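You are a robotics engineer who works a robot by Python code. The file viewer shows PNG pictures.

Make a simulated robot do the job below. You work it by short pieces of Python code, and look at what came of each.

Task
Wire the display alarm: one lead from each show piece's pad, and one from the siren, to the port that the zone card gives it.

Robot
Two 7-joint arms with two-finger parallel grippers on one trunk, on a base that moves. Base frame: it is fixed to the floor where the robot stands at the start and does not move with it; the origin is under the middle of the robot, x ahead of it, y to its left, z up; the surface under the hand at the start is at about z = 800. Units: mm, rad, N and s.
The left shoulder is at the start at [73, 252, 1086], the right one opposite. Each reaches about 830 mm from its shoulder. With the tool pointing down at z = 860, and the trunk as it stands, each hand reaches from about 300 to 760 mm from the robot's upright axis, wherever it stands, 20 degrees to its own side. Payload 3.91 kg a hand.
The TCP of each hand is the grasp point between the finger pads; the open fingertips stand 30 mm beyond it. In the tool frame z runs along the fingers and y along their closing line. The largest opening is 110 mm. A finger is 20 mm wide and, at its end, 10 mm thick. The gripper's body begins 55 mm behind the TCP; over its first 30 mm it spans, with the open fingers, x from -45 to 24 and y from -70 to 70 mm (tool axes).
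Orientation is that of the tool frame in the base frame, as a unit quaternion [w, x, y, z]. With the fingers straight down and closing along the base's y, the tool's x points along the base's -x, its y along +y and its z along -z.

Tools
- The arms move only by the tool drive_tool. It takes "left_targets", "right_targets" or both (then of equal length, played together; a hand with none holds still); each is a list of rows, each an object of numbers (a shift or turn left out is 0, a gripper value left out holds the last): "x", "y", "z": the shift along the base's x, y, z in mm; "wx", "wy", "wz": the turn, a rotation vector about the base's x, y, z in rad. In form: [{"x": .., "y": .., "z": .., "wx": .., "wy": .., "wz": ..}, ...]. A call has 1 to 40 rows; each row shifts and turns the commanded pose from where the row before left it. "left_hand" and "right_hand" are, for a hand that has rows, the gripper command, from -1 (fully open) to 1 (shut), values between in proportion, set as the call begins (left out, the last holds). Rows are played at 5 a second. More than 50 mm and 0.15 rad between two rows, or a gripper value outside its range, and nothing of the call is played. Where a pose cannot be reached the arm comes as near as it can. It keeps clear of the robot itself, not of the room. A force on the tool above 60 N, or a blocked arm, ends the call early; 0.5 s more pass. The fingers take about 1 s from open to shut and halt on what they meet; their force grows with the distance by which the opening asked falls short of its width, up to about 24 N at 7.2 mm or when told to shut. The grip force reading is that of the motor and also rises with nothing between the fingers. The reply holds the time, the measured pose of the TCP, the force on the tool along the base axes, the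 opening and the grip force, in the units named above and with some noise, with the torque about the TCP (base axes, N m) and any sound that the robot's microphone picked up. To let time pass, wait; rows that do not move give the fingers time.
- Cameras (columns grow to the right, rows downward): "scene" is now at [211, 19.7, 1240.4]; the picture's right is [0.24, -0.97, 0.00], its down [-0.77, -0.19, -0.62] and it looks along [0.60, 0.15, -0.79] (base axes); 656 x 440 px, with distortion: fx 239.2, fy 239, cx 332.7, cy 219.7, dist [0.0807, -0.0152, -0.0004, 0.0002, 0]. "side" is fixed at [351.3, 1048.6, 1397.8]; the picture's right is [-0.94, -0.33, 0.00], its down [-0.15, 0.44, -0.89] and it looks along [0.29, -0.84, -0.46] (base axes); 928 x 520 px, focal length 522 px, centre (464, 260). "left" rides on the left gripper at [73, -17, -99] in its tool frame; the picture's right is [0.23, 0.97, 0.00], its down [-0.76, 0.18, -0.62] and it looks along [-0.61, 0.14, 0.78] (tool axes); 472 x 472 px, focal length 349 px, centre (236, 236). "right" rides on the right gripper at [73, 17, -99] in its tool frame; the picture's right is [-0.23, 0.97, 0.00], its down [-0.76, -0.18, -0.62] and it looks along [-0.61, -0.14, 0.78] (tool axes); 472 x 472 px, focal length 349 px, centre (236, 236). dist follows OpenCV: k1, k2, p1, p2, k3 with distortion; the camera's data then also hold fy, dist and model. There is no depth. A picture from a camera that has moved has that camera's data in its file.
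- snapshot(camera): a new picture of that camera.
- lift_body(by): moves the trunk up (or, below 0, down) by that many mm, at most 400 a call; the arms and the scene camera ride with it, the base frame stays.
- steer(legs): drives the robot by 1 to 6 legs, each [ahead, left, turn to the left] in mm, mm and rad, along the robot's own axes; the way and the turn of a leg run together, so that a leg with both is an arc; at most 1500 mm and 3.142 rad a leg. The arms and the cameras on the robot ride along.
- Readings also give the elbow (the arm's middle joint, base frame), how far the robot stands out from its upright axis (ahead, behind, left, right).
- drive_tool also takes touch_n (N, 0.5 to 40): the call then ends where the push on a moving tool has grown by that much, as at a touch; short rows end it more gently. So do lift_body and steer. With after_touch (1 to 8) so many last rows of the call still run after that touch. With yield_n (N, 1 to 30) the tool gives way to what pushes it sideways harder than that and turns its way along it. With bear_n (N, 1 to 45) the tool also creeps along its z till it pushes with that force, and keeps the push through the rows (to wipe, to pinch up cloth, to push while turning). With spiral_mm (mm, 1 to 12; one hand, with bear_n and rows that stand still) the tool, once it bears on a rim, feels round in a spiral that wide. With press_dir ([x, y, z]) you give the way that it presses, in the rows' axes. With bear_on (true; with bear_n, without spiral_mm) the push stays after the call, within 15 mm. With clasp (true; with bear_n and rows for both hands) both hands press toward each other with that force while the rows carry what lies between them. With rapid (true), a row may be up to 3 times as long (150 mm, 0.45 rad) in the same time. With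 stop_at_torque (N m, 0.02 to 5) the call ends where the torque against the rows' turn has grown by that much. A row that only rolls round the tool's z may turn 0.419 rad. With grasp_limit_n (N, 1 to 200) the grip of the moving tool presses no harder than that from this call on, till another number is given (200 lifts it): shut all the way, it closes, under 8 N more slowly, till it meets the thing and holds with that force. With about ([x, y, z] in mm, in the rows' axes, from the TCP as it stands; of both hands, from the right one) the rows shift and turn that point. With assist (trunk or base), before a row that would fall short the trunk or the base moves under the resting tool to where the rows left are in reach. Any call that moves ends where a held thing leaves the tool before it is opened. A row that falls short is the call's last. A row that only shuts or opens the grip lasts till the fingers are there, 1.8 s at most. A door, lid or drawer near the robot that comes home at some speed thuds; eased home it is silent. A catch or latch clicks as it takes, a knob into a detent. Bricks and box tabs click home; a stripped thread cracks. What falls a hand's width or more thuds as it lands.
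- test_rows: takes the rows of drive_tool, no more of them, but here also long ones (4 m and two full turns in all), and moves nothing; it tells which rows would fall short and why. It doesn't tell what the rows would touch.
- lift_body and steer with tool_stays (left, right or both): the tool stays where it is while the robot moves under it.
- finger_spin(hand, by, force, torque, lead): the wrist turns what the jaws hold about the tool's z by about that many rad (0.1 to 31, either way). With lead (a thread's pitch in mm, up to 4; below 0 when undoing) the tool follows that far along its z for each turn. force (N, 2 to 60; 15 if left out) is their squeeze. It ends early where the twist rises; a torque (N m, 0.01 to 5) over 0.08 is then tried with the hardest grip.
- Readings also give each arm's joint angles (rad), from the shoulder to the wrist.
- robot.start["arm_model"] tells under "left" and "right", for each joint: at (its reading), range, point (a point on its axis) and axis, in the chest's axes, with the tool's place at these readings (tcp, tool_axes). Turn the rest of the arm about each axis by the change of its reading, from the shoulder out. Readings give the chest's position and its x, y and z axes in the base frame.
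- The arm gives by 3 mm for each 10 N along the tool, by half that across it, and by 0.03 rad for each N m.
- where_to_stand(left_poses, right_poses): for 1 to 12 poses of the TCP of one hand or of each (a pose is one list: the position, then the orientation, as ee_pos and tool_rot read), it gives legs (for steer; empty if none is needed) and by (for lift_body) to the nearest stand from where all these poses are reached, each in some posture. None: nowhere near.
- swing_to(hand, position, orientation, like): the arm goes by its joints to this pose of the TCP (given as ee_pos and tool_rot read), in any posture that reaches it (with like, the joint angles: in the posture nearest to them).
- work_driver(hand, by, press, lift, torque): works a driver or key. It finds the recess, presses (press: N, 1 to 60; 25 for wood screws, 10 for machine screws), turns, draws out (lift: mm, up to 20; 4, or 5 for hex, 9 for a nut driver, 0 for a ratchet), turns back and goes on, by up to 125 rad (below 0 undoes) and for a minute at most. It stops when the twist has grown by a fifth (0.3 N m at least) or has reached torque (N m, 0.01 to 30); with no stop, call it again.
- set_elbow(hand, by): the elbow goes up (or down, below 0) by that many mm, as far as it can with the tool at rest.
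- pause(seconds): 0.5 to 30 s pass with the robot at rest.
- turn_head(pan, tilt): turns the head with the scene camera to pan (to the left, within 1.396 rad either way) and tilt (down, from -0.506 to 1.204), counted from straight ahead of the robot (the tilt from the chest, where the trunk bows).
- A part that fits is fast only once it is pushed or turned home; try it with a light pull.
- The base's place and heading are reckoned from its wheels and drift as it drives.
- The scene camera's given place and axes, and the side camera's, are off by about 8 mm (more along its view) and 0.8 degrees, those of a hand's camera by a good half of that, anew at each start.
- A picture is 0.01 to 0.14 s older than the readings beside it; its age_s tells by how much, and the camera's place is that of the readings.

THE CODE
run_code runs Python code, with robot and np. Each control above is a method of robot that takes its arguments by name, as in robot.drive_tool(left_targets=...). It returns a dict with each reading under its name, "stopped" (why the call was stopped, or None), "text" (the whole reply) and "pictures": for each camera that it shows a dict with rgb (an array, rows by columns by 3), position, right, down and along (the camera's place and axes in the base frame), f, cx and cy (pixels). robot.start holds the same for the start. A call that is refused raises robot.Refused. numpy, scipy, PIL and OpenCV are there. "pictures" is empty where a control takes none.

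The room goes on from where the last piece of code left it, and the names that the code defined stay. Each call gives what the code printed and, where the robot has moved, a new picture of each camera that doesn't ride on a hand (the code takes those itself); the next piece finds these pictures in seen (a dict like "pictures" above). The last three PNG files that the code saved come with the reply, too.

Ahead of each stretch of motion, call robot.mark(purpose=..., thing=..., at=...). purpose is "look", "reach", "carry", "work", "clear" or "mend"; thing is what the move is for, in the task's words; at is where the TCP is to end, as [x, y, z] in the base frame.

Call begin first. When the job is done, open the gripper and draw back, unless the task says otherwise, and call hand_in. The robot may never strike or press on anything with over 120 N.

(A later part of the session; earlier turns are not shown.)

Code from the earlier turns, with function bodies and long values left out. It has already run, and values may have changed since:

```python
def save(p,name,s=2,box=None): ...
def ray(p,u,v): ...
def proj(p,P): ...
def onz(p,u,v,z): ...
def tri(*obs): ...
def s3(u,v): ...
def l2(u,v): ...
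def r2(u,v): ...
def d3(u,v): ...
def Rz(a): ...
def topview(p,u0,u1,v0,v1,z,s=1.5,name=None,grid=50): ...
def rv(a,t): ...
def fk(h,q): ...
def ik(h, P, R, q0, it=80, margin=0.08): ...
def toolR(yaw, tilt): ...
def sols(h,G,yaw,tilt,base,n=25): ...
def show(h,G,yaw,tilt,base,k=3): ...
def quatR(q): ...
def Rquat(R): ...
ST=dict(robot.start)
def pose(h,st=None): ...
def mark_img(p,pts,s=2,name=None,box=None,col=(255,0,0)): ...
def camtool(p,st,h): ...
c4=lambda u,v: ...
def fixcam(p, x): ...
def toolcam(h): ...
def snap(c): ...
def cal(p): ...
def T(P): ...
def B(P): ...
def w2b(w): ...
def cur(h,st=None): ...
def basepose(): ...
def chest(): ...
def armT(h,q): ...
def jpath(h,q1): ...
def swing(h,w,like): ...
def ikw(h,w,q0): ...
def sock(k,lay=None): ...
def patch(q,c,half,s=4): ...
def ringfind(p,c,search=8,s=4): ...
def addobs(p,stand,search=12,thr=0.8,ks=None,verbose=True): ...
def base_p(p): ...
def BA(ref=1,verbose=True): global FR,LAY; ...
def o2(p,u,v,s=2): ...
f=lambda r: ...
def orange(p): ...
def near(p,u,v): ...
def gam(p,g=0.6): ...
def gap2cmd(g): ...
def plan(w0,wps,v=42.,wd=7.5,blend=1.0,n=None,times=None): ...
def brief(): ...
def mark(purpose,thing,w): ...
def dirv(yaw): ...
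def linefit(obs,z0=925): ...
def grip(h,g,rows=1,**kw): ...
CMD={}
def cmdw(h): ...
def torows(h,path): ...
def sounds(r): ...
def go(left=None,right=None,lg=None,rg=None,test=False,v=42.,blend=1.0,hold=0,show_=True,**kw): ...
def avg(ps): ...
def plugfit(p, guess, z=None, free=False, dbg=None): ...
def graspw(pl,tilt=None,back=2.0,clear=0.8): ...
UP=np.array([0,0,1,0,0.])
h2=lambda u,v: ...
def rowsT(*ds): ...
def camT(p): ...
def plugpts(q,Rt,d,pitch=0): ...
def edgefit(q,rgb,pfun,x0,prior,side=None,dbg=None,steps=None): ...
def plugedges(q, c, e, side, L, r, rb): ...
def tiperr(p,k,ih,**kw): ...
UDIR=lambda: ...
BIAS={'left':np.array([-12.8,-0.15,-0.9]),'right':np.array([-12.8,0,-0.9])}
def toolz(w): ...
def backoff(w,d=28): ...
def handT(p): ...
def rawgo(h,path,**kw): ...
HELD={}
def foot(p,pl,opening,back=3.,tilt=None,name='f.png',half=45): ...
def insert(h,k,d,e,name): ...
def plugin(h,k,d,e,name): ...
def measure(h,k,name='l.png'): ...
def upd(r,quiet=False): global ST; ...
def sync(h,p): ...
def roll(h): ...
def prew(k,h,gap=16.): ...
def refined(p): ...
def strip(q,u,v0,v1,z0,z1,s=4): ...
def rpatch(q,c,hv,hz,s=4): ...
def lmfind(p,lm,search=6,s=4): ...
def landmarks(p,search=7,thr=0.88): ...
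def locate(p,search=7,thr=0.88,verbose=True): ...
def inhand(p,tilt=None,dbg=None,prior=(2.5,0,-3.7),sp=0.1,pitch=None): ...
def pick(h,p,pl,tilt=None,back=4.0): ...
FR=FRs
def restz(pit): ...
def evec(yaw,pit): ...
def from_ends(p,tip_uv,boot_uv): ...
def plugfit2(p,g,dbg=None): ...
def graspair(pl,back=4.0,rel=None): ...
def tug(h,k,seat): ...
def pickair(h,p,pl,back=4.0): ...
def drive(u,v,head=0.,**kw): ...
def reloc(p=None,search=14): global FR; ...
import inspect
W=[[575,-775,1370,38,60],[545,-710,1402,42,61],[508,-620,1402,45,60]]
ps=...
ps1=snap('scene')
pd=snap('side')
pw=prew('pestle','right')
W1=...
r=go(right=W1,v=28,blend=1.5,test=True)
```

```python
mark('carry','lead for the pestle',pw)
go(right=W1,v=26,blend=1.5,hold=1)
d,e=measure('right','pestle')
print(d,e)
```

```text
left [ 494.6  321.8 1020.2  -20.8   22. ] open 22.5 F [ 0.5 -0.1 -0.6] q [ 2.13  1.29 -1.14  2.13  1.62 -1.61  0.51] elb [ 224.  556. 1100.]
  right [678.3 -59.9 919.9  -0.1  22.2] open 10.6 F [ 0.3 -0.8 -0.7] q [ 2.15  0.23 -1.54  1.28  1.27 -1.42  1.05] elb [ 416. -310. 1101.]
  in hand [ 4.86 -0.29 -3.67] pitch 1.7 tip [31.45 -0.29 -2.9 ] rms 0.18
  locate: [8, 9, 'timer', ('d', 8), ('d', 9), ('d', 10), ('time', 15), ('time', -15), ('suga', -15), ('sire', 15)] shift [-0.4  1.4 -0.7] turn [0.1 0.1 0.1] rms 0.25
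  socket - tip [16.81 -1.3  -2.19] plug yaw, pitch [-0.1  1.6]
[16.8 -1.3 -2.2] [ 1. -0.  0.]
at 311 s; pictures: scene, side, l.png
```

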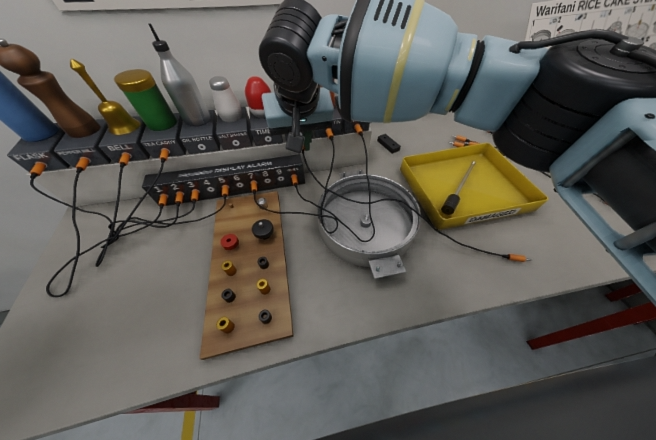

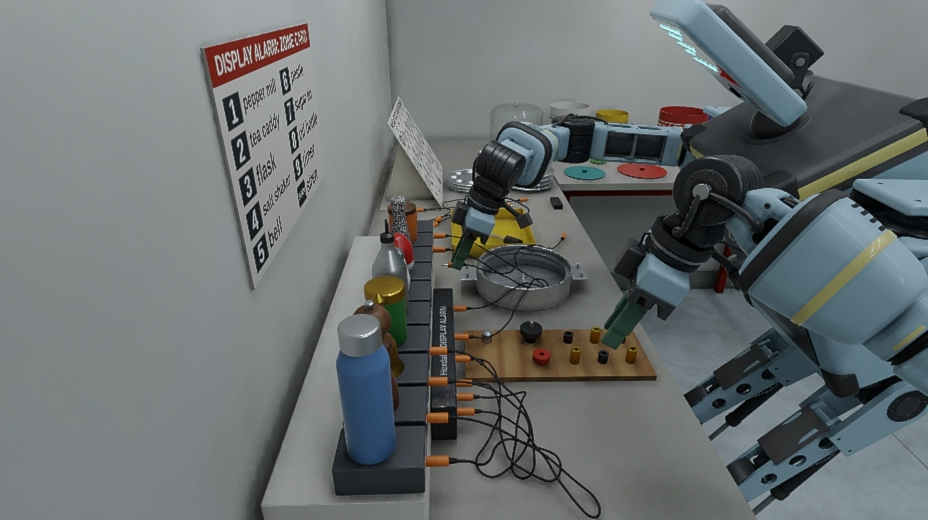

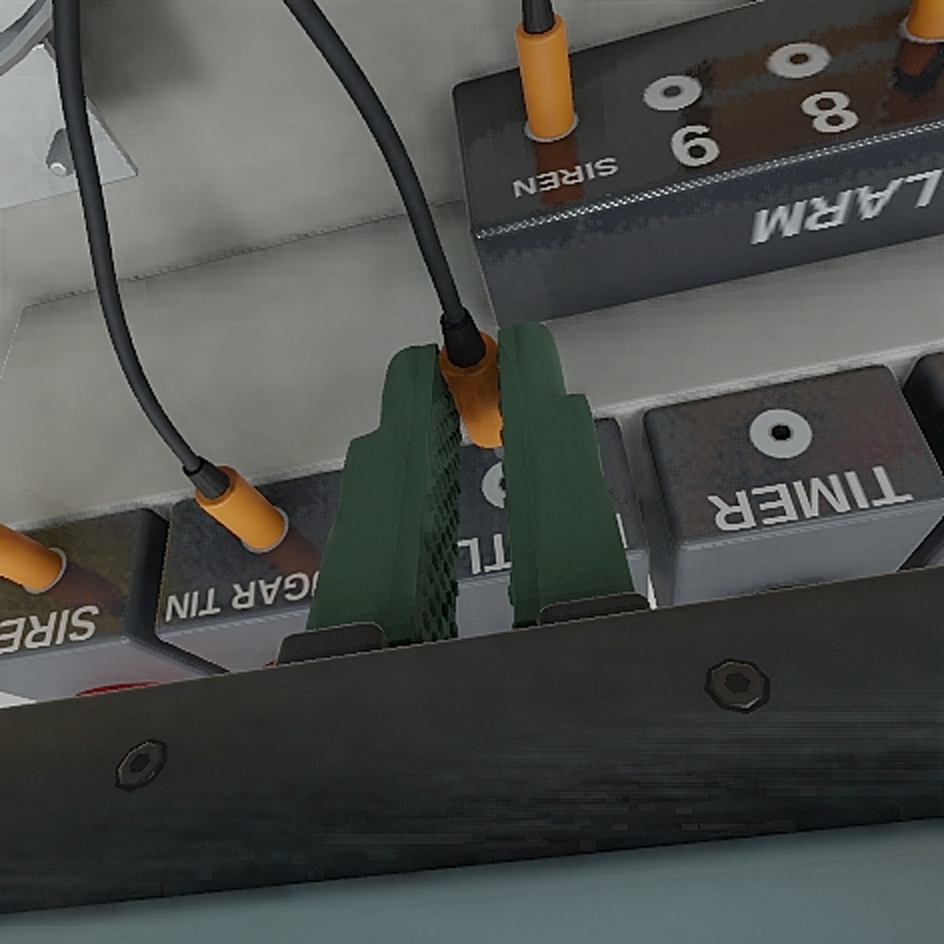

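```python
ok=plugin('right','pestle',d,e,'lead for the pestle')
ps=snap('scene'); save(gam(ps,0.8),'s.png',5,(400,190,580,310))
```

```text
stop: stopped in row 14 (right hand): the force on the tool changed by as much as was asked; the commanded pose now 
  > heard: snap
  short of seat by -0.1 F [-3.5 -0.2  1.2] t 314.1
  in hand [ 4.81 -0.3  -3.66] pitch 1.5 tip [31.4  -0.3  -2.94] rms 0.2
  socket - tip [-13.31   0.07  -0.99] plug yaw, pitch [-0.1  1.1]
  tug F [3.3 1.6 1.6]
  in hand [ 4.82 -0.3  -3.66] pitch 1.5 tip [31.41 -0.3  -2.95] rms 0.2
  socket - tip [-13.3    0.08  -1.04] plug yaw, pitch [0.  1.6]
SEATED pestle
at 315 s; pictures: scene, side, seat.png, s.png
```

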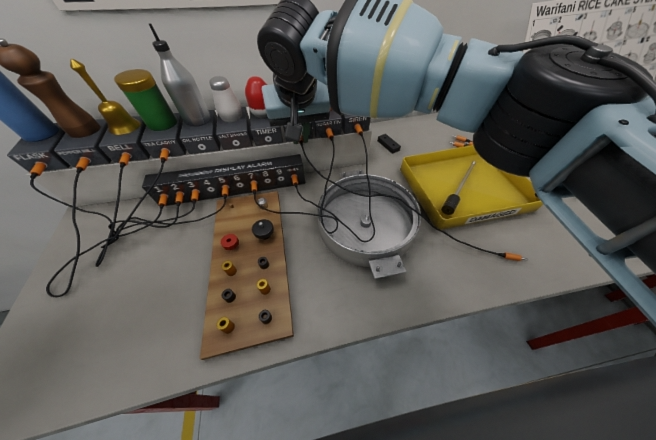

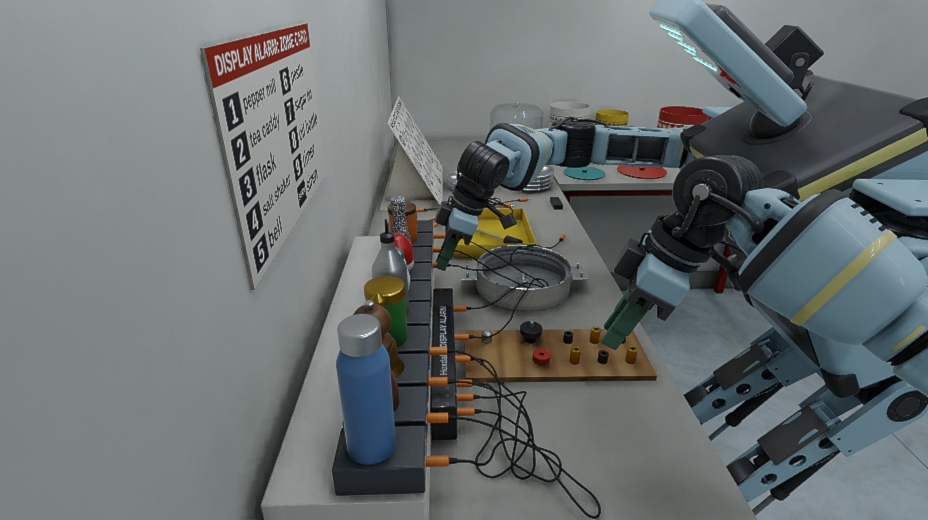

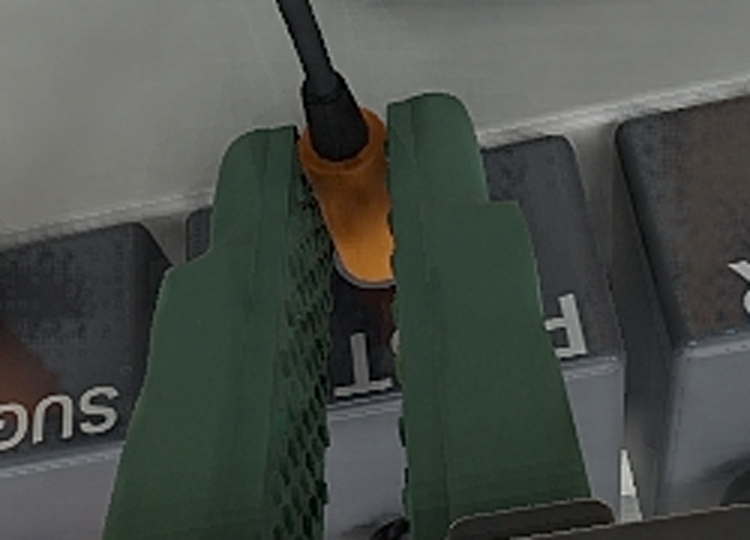

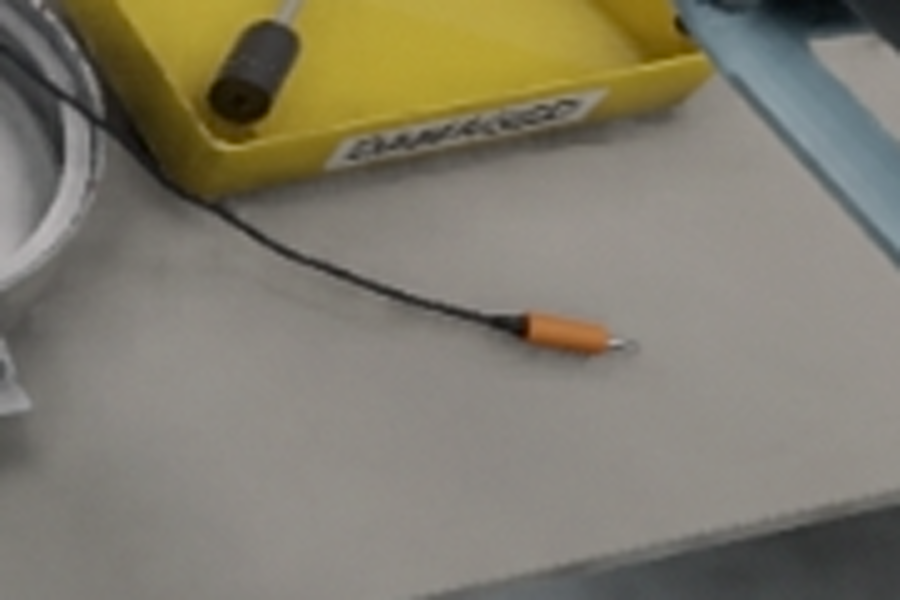

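```python
ps=avg([snap('scene') for _ in range(4)])
g=from_ends(ps,(527.0,258.8),(504.7,254.8)); print(g)
g=plugfit(ps,g[:3]); print(g)
w=cmdw('right'); G=graspw(g,clear=0,back=4); print(w,G)
W=[backoff(w,45),[660,-100,1000,-15,24],[540,-260,970,-65,22],G+[20,30,80,5,0],G+32*UP]
r=go(right=W,test=True)
show('right',G[:3],G[3],22,(18,-3)) if False else None
```

```text
[ 382.2 -419.9 -105.2  -14.7]
  plug [ 384.81 -418.11 -116.26    5.16   23.94] rms 0.13
[ 384.8 -418.1 -116.3]
[705.  -61.  919.7   0.   22. ] [ 386.6 -414.5  809.5 -116.3   22. ]
20 rows: every row is in reach
at 315 s; pictures: scene, side
```

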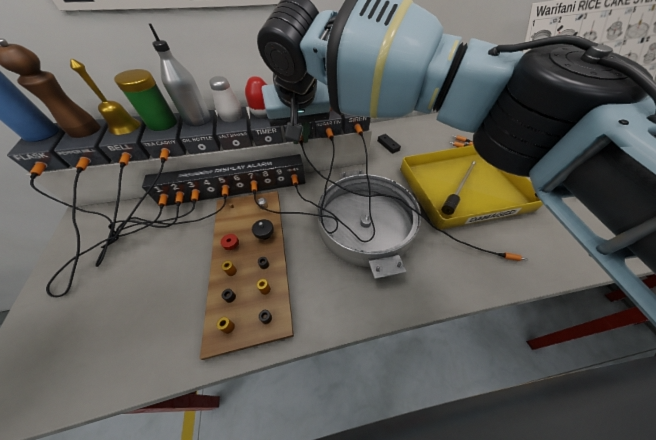

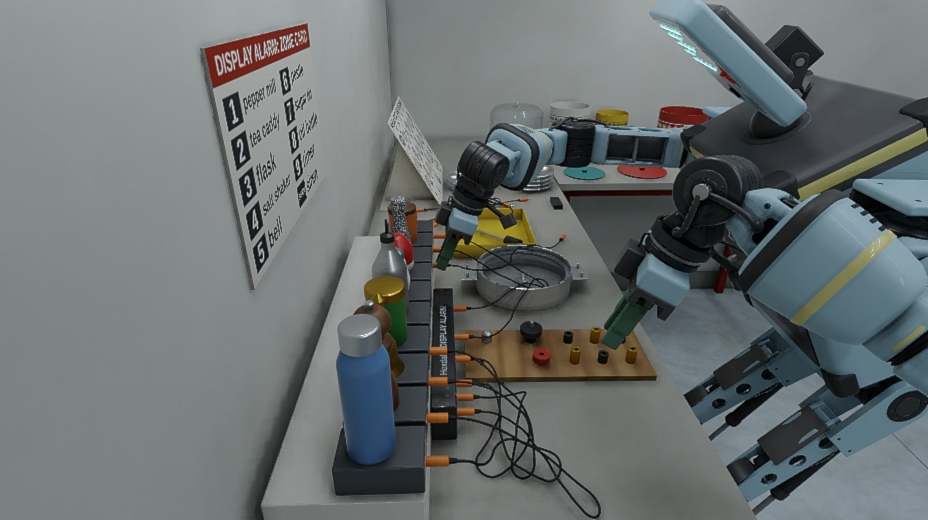

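```python
mark('clear','lead for the pestle',W[0])
grip('right',20)
mark('reach','free plug of the pestle lead',G)
go(right=W,rg=22,blend=1.0)
q=snap('right'); pl=plugfit2(q,np.r_[g,0],'p.png'); print(pl); foot(q,pl,22,4)
```

```text
right open 19.8 grip 0.0 F [0.  0.3 0.1] t 315.5
  left [ 494.5  321.8 1020.2  -20.8   22. ] open 22.5 F [-0.5 -0.5  0.7] q [ 2.14  1.29 -1.16  2.13  1.62 -1.6   0.51] elb [ 224.  558. 1102.]
  right [ 387.3 -414.6  839.3 -116.5   22. ] open 21.6 F [-0.   0.5  0.1] q [ 2.29  1.23 -1.94  2.17  1.44 -1.75  2.95] elb [ 216. -565. 1099.]
  plug [ 381.99 -420.   -116.25    5.93   24.54] rms 0.49
  edge fit [ 382.5  -419.07 -115.64    1.57] 0.27
[ 382.5 -419.1 -115.6    1.6]
at 320 s; pictures: scene, side, p.png, f.png
```

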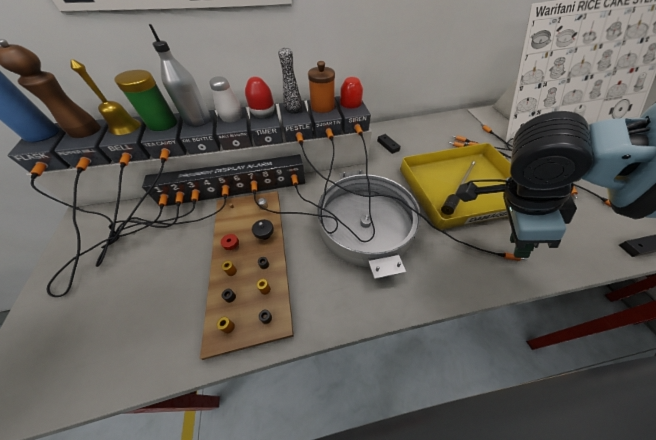

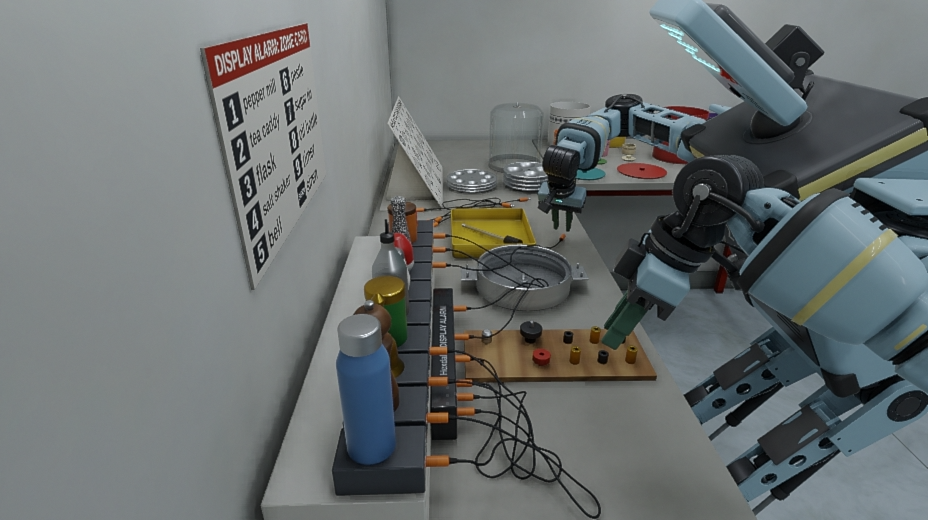

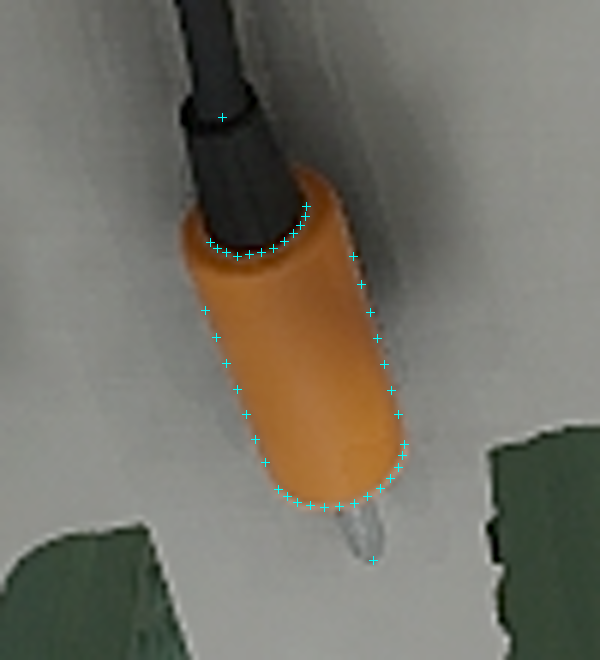

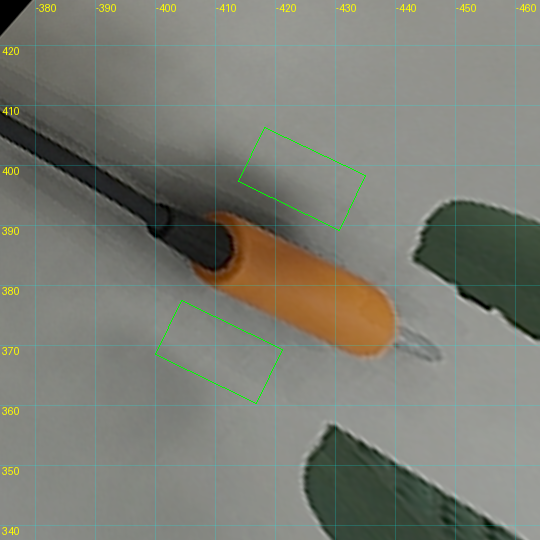

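```python
q2=pick('right',q,pl)
if q2 is not None:
    pw=prew(6,'right'); w=cmdw('right'); print(pw)
    W=[w+[8,12,60,3,0],[430,-300,960,-80,22],[480,-120,985,-40,22],[570,40,950,-8,22],pw+[-14,-3,35,0,0],pw]
    r=go(right=W,v=36,blend=1.5,test=True)
```

```text
stop: stopped in row 6 (right hand): the force on the tool changed by as much as was asked; the commanded pose now l
  touch at [ 387.2 -416.6  808.8 -115.2   22. ] planned [ 384.1 -415.   809.5 -115.6   22. ]
  right open 10.2 grip 24.3 F [-0.5 -0.4 -0.1] t 323.1
  in hand [ 2.57 -0.29 -3.7 ] pitch 1.5 tip [29.16 -0.29 -3.02] rms 0.19
[641.4  94.4 836.2   0.   22. ]
25 rows: every row is in reach
at 323 s; pictures: scene, side, ih.png
```

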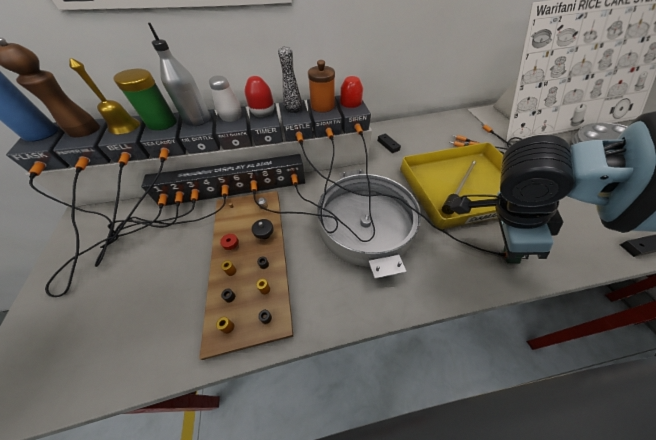

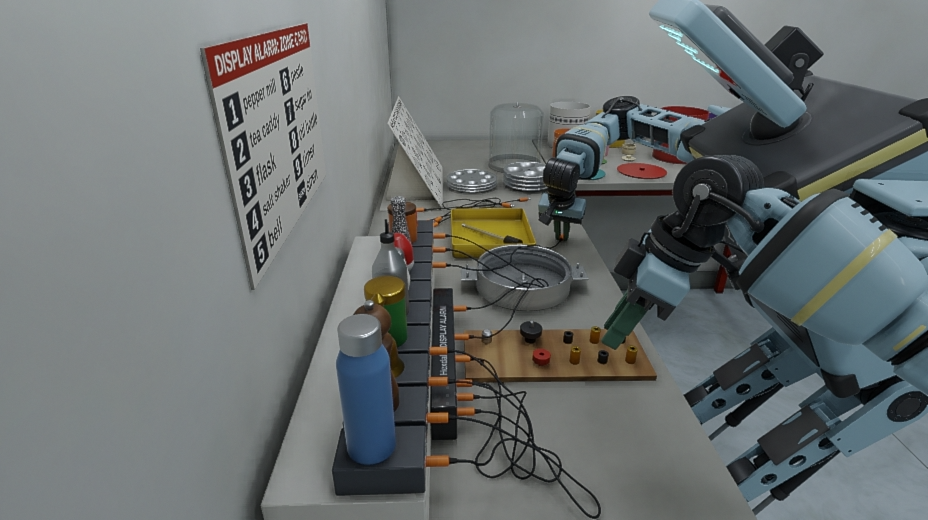

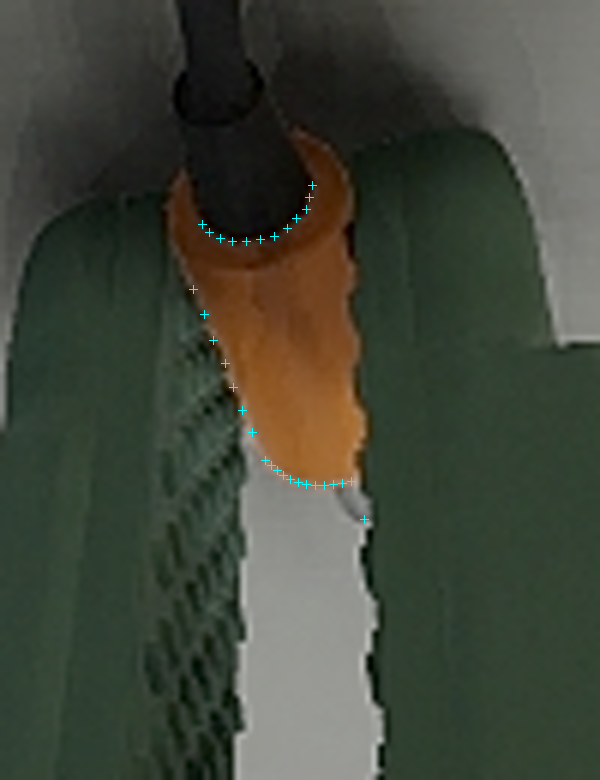

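```python
mark('carry','lead for the pestle',pw)
go(right=W,v=36,blend=1.5,hold=1)
d,e=measure('right',6)
```

```text
left [ 494.6  321.7 1020.   -20.8   22. ] open 22.5 F [-0.   0.5  0.7] q [ 2.14  1.29 -1.16  2.13  1.62 -1.61  0.51] elb [ 222.  559. 1100.]
  right [643.3  92.1 834.4  -0.1  22. ] open 10.2 F [ 0.5  0.  -0.4] q [ 2.11 -0.19 -1.77  0.98  1.32 -1.26  1.23] elb [ 410. -171. 1080.]
  in hand [ 2.55 -0.32 -3.68] pitch 1.9 tip [29.13 -0.32 -2.81] rms 0.23
  locate: [4, 8, 9, ('d', 4), ('d', 5), ('d', 8), ('d', 9), ('d', 10)] shift [0. 1. 0.] turn [-0.  -0.1  0.1] rms 0.31
  socket - tip [14.04  2.43 -1.27] plug yaw, pitch [-0.2  2. ]
at 328 s; pictures: scene, side, l.png
```

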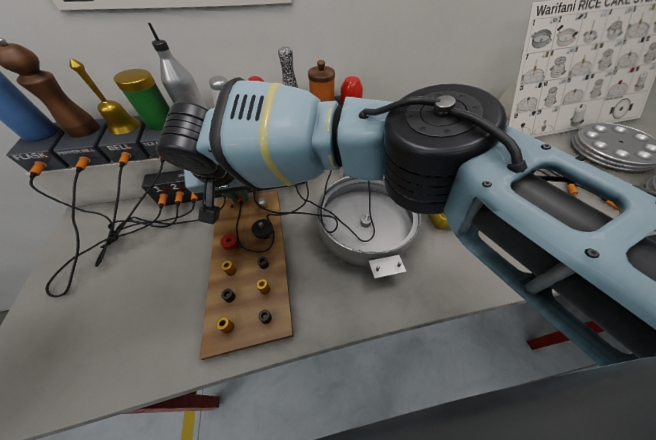

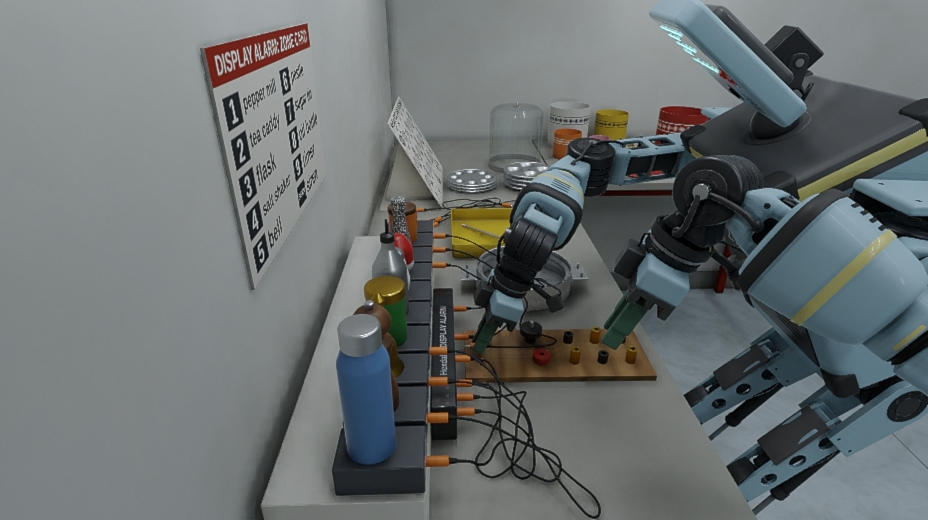

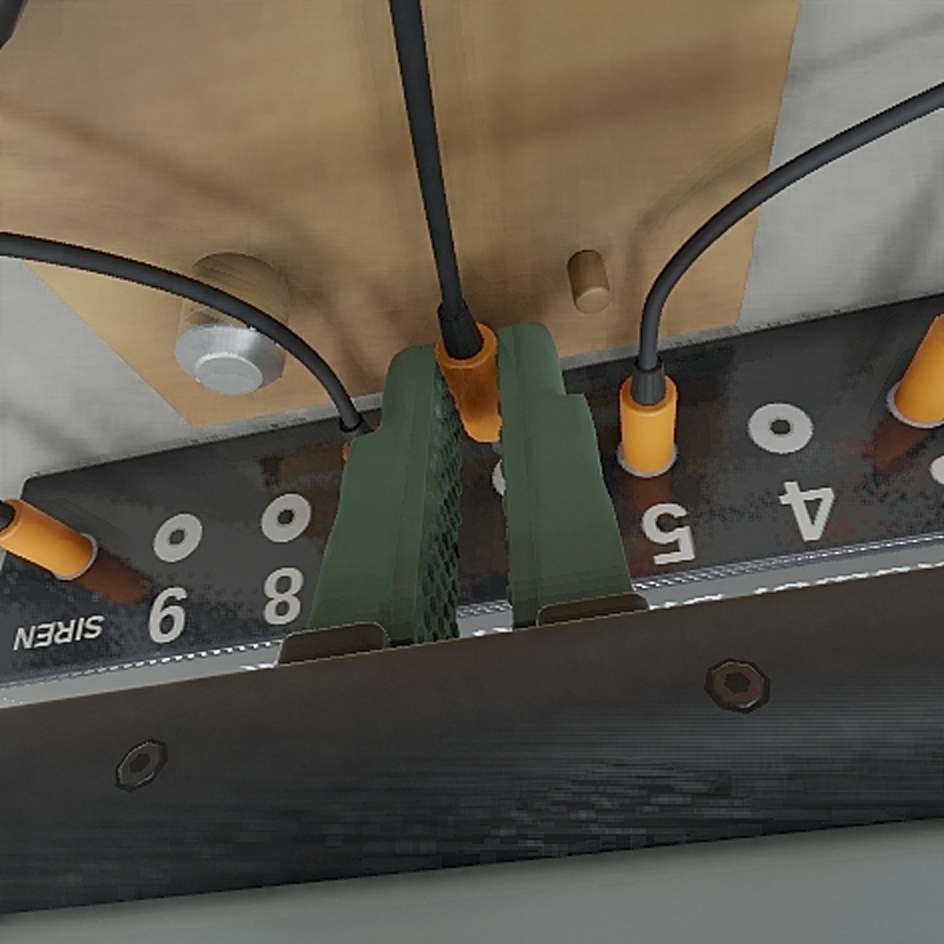

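```python
ok=plugin('right',6,d,e,'lead for the pestle')
```

```text
short of seat by 1.9 F [-7.7 -2.7 -1.5] t 331.7
  in hand [ 1.68 -0.35 -3.67] pitch 2.6 tip [28.25 -0.35 -2.46] rms 0.23
  socket - tip [-11.39   0.01  -0.76] plug yaw, pitch [0. 1.]
NOT SEATED 6
at 332 s; pictures: scene, side, seat.png
```

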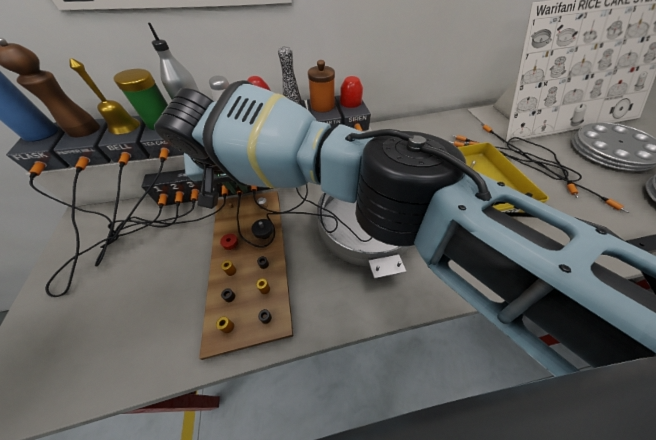

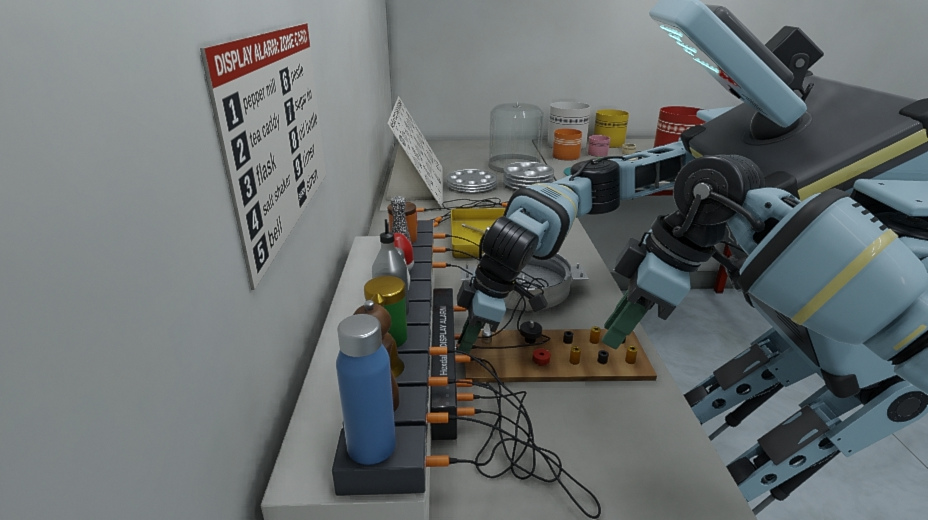

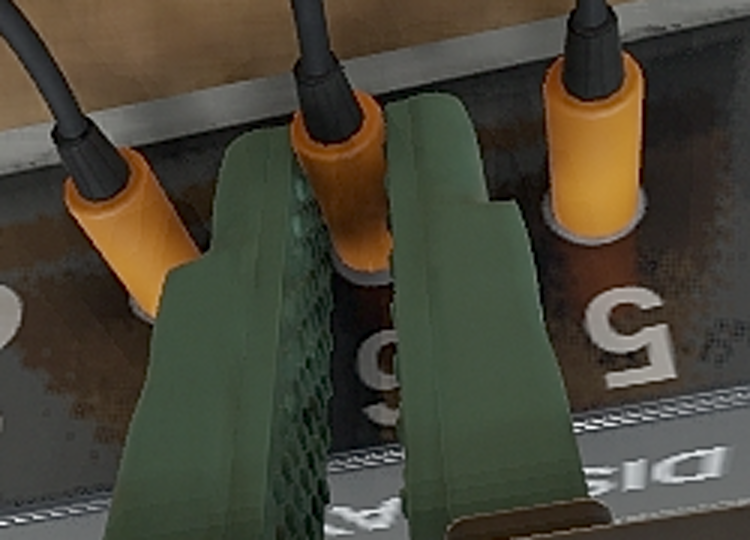

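```python
brief(); print(CMD.get('right'), cur('right')); print(ST['text'][-900:] if 'text' in ST else ST.keys())
```

```text
  left [ 493.4  321.7 1019.7  -20.8   22. ] open 22.5 F [ 0.  -0.2  1. ] q [ 2.14  1.29 -1.16  2.13  1.63 -1.61  0.51] elb [ 222.  559. 1100.]
  right [669.1  94.2 835.3   0.1  20.4] open 10.3 F [-7.7 -2.7 -1.5] q [ 1.99 -0.28 -1.51  0.71  1.13 -1.35  1.  ] elb [ 398. -142. 1046.]
[676.   96.9 836.2   0.   21. ] [669.1  94.2 835.3   0.1  20.4]
ft_tool_rot: [0.191, -0.003, 0.981, 0.003]
left_ft_force: [0.1, -0.2, 1.0]
left_moment: [-0.01, -0.02, -0.01]
left_opening: 22.5
left_grip_force: 0.0
left_joint angles: [2.142, 1.288, -1.155, 2.129, 1.627, -1.609, 0.51]
left_elbow: [7.0, 599.7, 1100.4]
right_ee_pos: [584.4, 324.8, 857.8]
right_tool_rot: [0.174, -0.182, 0.967, 0.032]
right_ft_force: [-6.2, -5.3, -1.5]
right_moment: [-0.15, 0.21, -0.1]
right_opening: 10.3
right_grip_force: 24.4
right_joint angles: [1.99, -0.283, -1.51, 0.709, 1.126, -1.347, 1.0]
right_elbow: [424.3, 9.6, 1046.4]
right joints allow a turn about the tool's z of: [1.92, -0.175]
trunk travel left (down, up): [-348.0, 166.0]
robot x, y, heading: [20.1, 2.1, 0.346]
stands out: [664.0, 307.0, 636.0, 320.0]
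chest position: [71.9, 22.2, 1094.1]
chest axes: [[0.8074, 0.2916, -0.513], [-0.3395, 0.9406, 0.0002], [0.4826, 0.174, 0.8584]]
head pan, tilt: [-0.201, 0.908]
at 332 s; pictures: none, as the robot has not moved
```

```python
print(ST['text'][:700])
for dd in (0.5,3,6):
    w=cmdw('right')+[dd,0,0,0,0]
    print(dd,robot.test_rows(right_targets=torows('right',[w]))['text'])
```

```text
t: 331.7
left_ee_pos: [337.2, 476.4, 1041.9]
left_tool_rot: [0.191, -0.003, 0.981, 0.003]
left_ft_force: [0.1, -0.2, 1.0]
left_moment: [-0.01, -0.02, -0.01]
left_opening: 22.5
left_grip_force: 0.0
left_joint angles: [2.142, 1.288, -1.155, 2.129, 1.627, -1.609, 0.51]
left_elbow: [7.0, 599.7, 1100.4]
right_ee_pos: [584.4, 324.8, 857.8]
right_tool_rot: [0.174, -0.182, 0.967, 0.032]
right_ft_force: [-6.2, -5.3, -1.5]
right_moment: [-0.15, 0.21, -0.1]
right_opening: 10.3
right_grip_force: 24.4
right_joint angles: [1.99, -0.283, -1.51, 0.709, 1.126, -1.347, 1.0]
right_elbow: [424.3, 9.6, 1046.4]
right joints allow a turn about the tool's z of: [1.92, -0.175]
trunk travel left (down, up): [-348.0, 
0.5 every row is in reach
3 right hand would fall short: row 1 (row 1: the arm would meet the robot's body; short by 3.0 mm and 0.0 rad; the last pose is in reach with the trunk moved by -50.0 mm; with assist the robot looks for a place from which the rows are in reach)
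6 right hand would fall short: row 1 (row 1: the arm would meet the robot's body; short by 6.0 mm and 0.0 rad; no clear posture reaches the last pose from here; it does with the base 100.0 mm ahead and 0.0 to the left; it does with the tool turned by [0.227, -0.105, 0.07] rad about the base axes; with assist the robot looks for a place from which the rows are in reach)
at 332 s; pictures: scene, side
```

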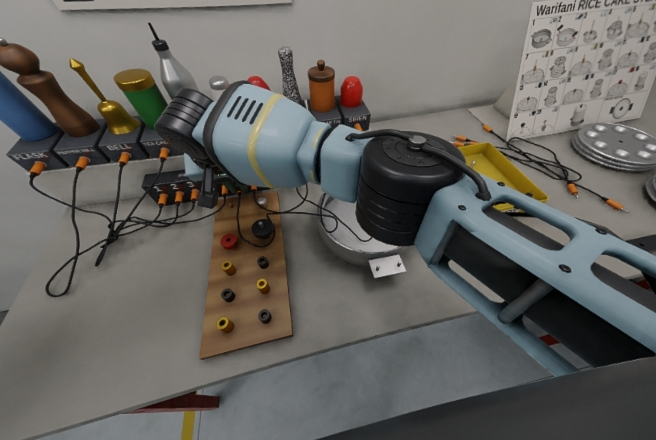

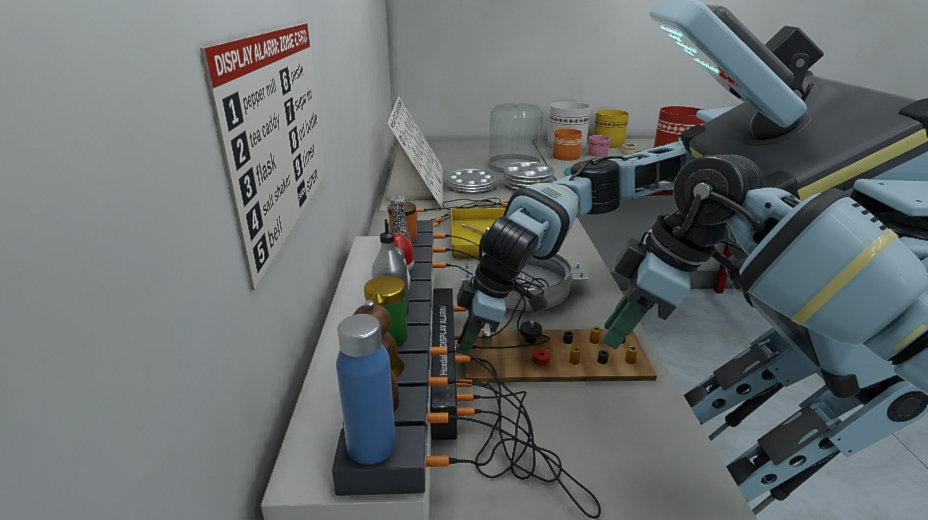

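```python
print(BIAS)
mark('mend','lead for the pestle',[668,94,836,0,21])
w=cmdw('right'); w1=w+[-7,-1.5,0,0,0]
rawgo('right',[w+[-4,-1,0,0,0],w1]); brief()
grip('right',18.5)
q=snap('right'); nom=dict(mid=np.array([4.8,-0.3,-3.67]),pitch=1.6,tip=np.array([31.4,-0.3,-2.92]),tilt=22.0)
d,e=tiperr(q,6,nom); brief()
```

```text
{'left': array([-13.3,  -0.2,  -0.7]), 'right': array([-13.6,  -0.1,  -0.8])}
  left [ 495.5  324.3 1018.   -20.7   21.9] open 22.5 F [-0.3  0.6 -0.1] q [ 2.14  1.29 -1.16  2.13  1.63 -1.61  0.51] elb [ 222.  559. 1100.]
  right [668.8  94.1 835.    0.5  21.4] open 10.3 F [ 7.9  1.6 -1.4] q [ 1.99 -0.26 -1.51  0.77  1.11 -1.34  1.04] elb [ 400. -152. 1050.]
  right open 18.4 grip 0.0 F [ 0.2  1.2 -0.7] t 333.9
  locate: [4, 8, 9, ('d', 4), ('d', 5), ('d', 6), ('d', 8), ('d', 9)] shift [-0.2  1.1 -1.1] turn [-0.  -0.1  0.2] rms 0.4
  socket - tip [-14.4   -0.06  -0.73] plug yaw, pitch [0.2 1.1]
  left [ 493.9  322.2 1018.8  -20.8   22. ] open 22.5 F [ 0.4 -0.4 -0.2] q [ 2.14  1.29 -1.16  2.13  1.63 -1.61  0.51] elb [ 222.  559. 1100.]
  right [670.1  95.1 835.8   0.5  21.4] open 18.4 F [ 0.2  1.2 -0.7] q [ 1.99 -0.26 -1.51  0.76  1.11 -1.34  1.03] elb [ 400. -149. 1048.]
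at 334 s; pictures: scene, side
```

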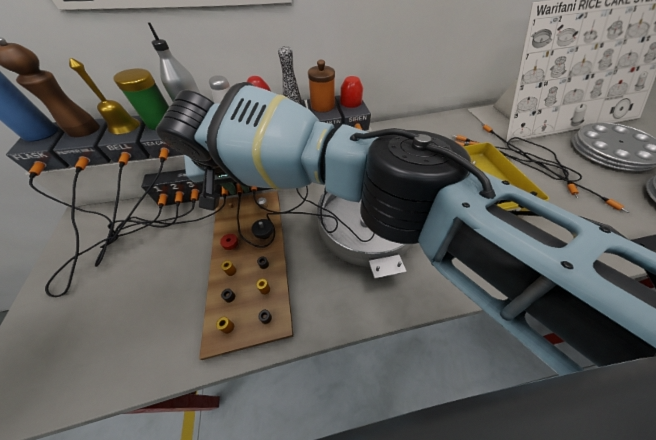

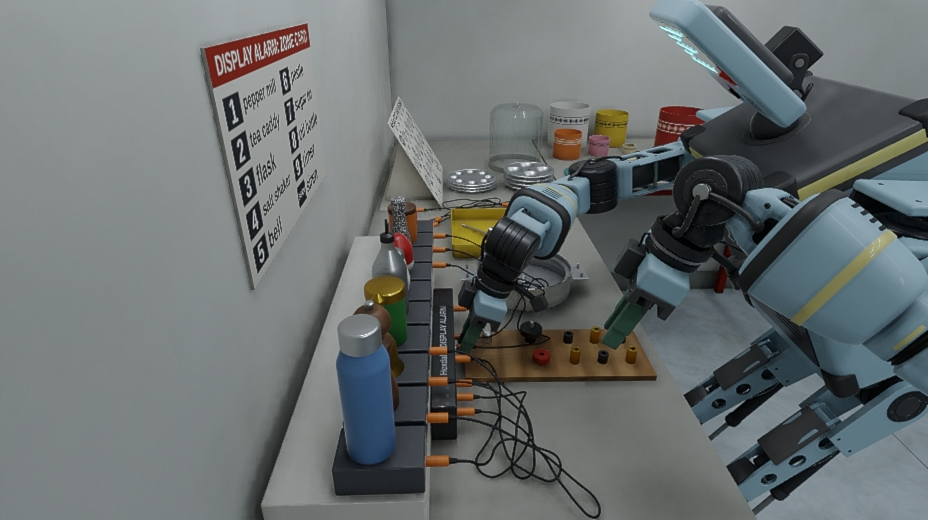

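```python
save(gam(q,0.7),'seat0.png',3,(120,130,370,310))
w=cmdw('right'); rawgo('right',[w+[-3,0,0,0,0]])
b=basepose(); r=drive(b[0]+70,b[1],b[2],tool_stays='right'); print(r.get('stopped')); brief()
q=snap('right'); d,e=tiperr(q,6,nom); save(gam(q,0.7),'seat.png',3,(120,130,370,310))
```

```text
base [84.4 -2.3 -1.3] t 336.3
None
  left [ 563.9  322.8 1019.4  -20.8   22. ] open 22.5 F [ 0.6 -0.7  0. ] q [ 2.15  1.29 -1.15  2.13  1.63 -1.61  0.51] elb [ 293.  558. 1097.]
  right [662.8  94.8 835.2   0.5  20.9] open 18.4 F [ 0.  -0.4  1. ] q [ 1.97 -0.11 -1.54  1.24  1.07 -1.48  1.33] elb [ 483. -194. 1037.]
  locate: [4, 8, 9, ('d', 4), ('d', 6), ('d', 8), ('d', 9)] shift [ 0.1  0.1 -1.2] turn [-0.  -0.1  0.1] rms 0.39
  socket - tip [-7.6  -0.26 -0.41] plug yaw, pitch [0.3 0.5]
at 336 s; pictures: scene, side, seat0.png, seat.png
```

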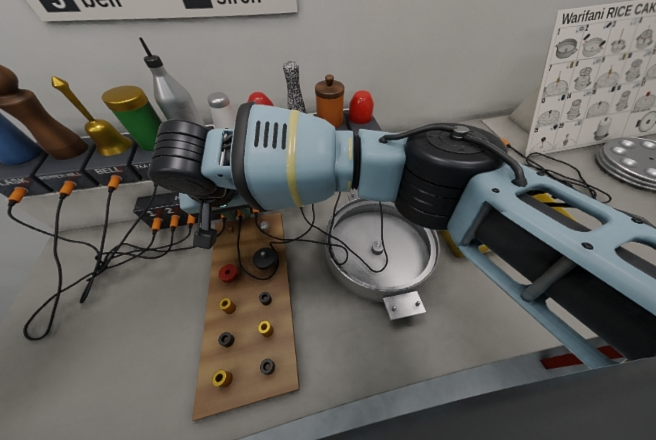

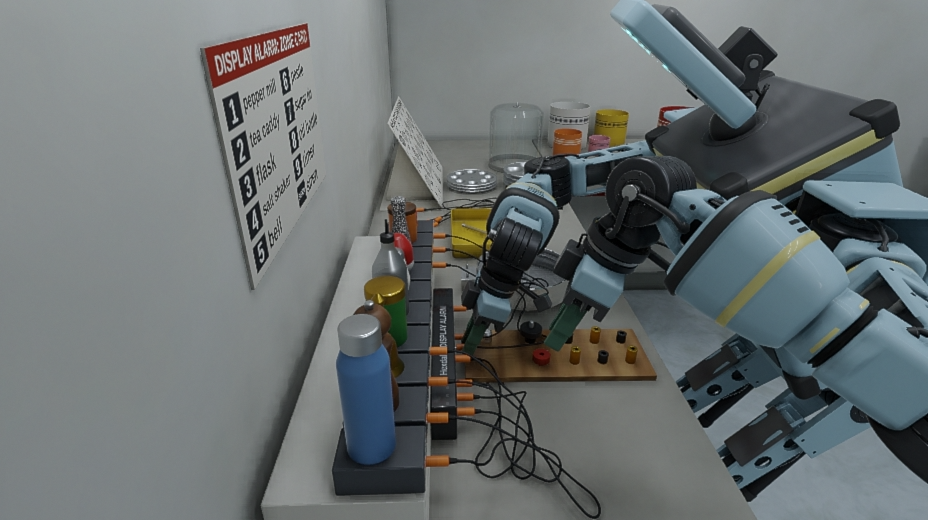

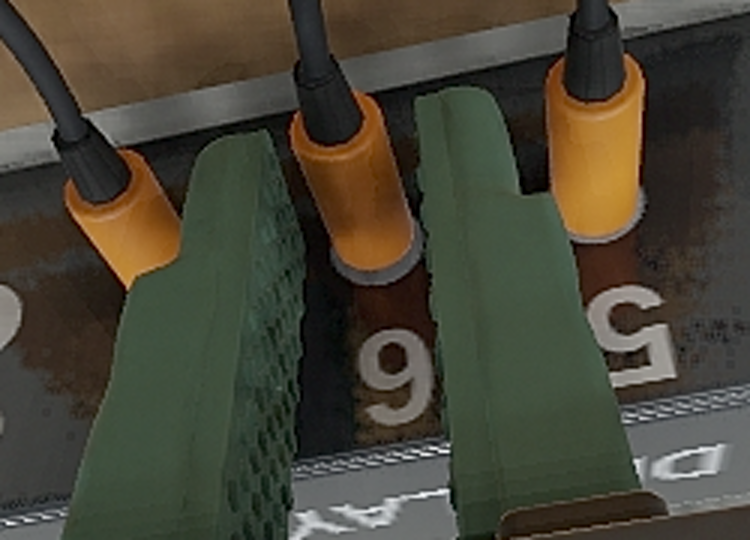

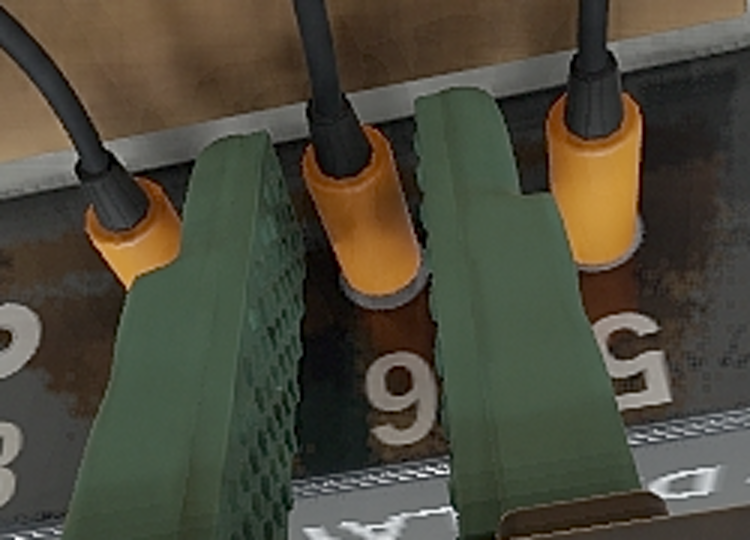

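```python
w=cmdw('right'); w1=w+[3.9,-0.15,0.3,0,0]; rawgo('right',[w1]); grip('right',0)
q=snap('right'); HELD['right']=inhand(q,22.0,prior=np.array([4.8,-0.3,-3.67])); d,e=tiperr(q,6,HELD['right'])
U=np.array([1,0,0,0,0.]); seat=w1+(d[0]-BIAS['right'][0])*U; mark('work','lead for the pestle',seat)
r=rawgo('right',[seat+s*U for s in(-0.5,1.5,3.5,5.5,7,8)],touch_n=15); print(r.get('stopped'))
print('F',np.array(ST['right_ft_force'])@Rz(FR[2]))
q=snap('right'); ih=inhand(q,22.0,prior=HELD['right']['mid']); d2,e=tiperr(q,6,ih,verbose=False)
if 'right' not in CMD: CMD['right']=np.r_[handT(q)[:3],seat[3:]]
if 'snap' in r['text'] and d2[0]<BIAS['right'][0]+1.5: d2,q=tug('right',6,seat)
save(gam(q,0.7),'seat.png',3,(120,130,370,310))
```

```text
right open 10.5 grip 23.7 F [-0.2 -0.  -0.3] t 337.4
  in hand [ 3.98 -0.29 -3.66] pitch 1.8 tip [30.57 -0.29 -2.81] rms 0.23
  locate: [4, 8, 9, ('d', 4), ('d', 5), ('d', 8), ('d', 9)] shift [-0.1  1.5 -0.8] turn [-0.  -0.1  0.1] rms 0.36
  socket - tip [-10.6    0.04  -1.  ] plug yaw, pitch [0.3 0.6]
  stop: stopped in row 6 (right hand): the force on the tool changed by as much as was asked; the commanded pose now l
  > heard: snap
stopped in row 6 (right hand): the force on the tool changed by as much as was asked; the commanded pose now lies on the row's line, as far along as the tool got
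F [-2.6  0.  -0.5]
  in hand [ 3.59 -0.26 -3.65] pitch 3.2 tip [30.14 -0.26 -2.18] rms 0.21
  socket - tip [-13.35  -0.06  -1.13] plug yaw, pitch [0.3 1.3]
  tug F [ 3.6  1.  -0.5]
  in hand [ 3.7  -0.28 -3.65] pitch 1.8 tip [30.29 -0.28 -2.82] rms 0.22
  socket - tip [-13.5   -0.05  -0.94] plug yaw, pitch [0.4 1. ]
at 340 s; pictures: scene, side, seat.png
```

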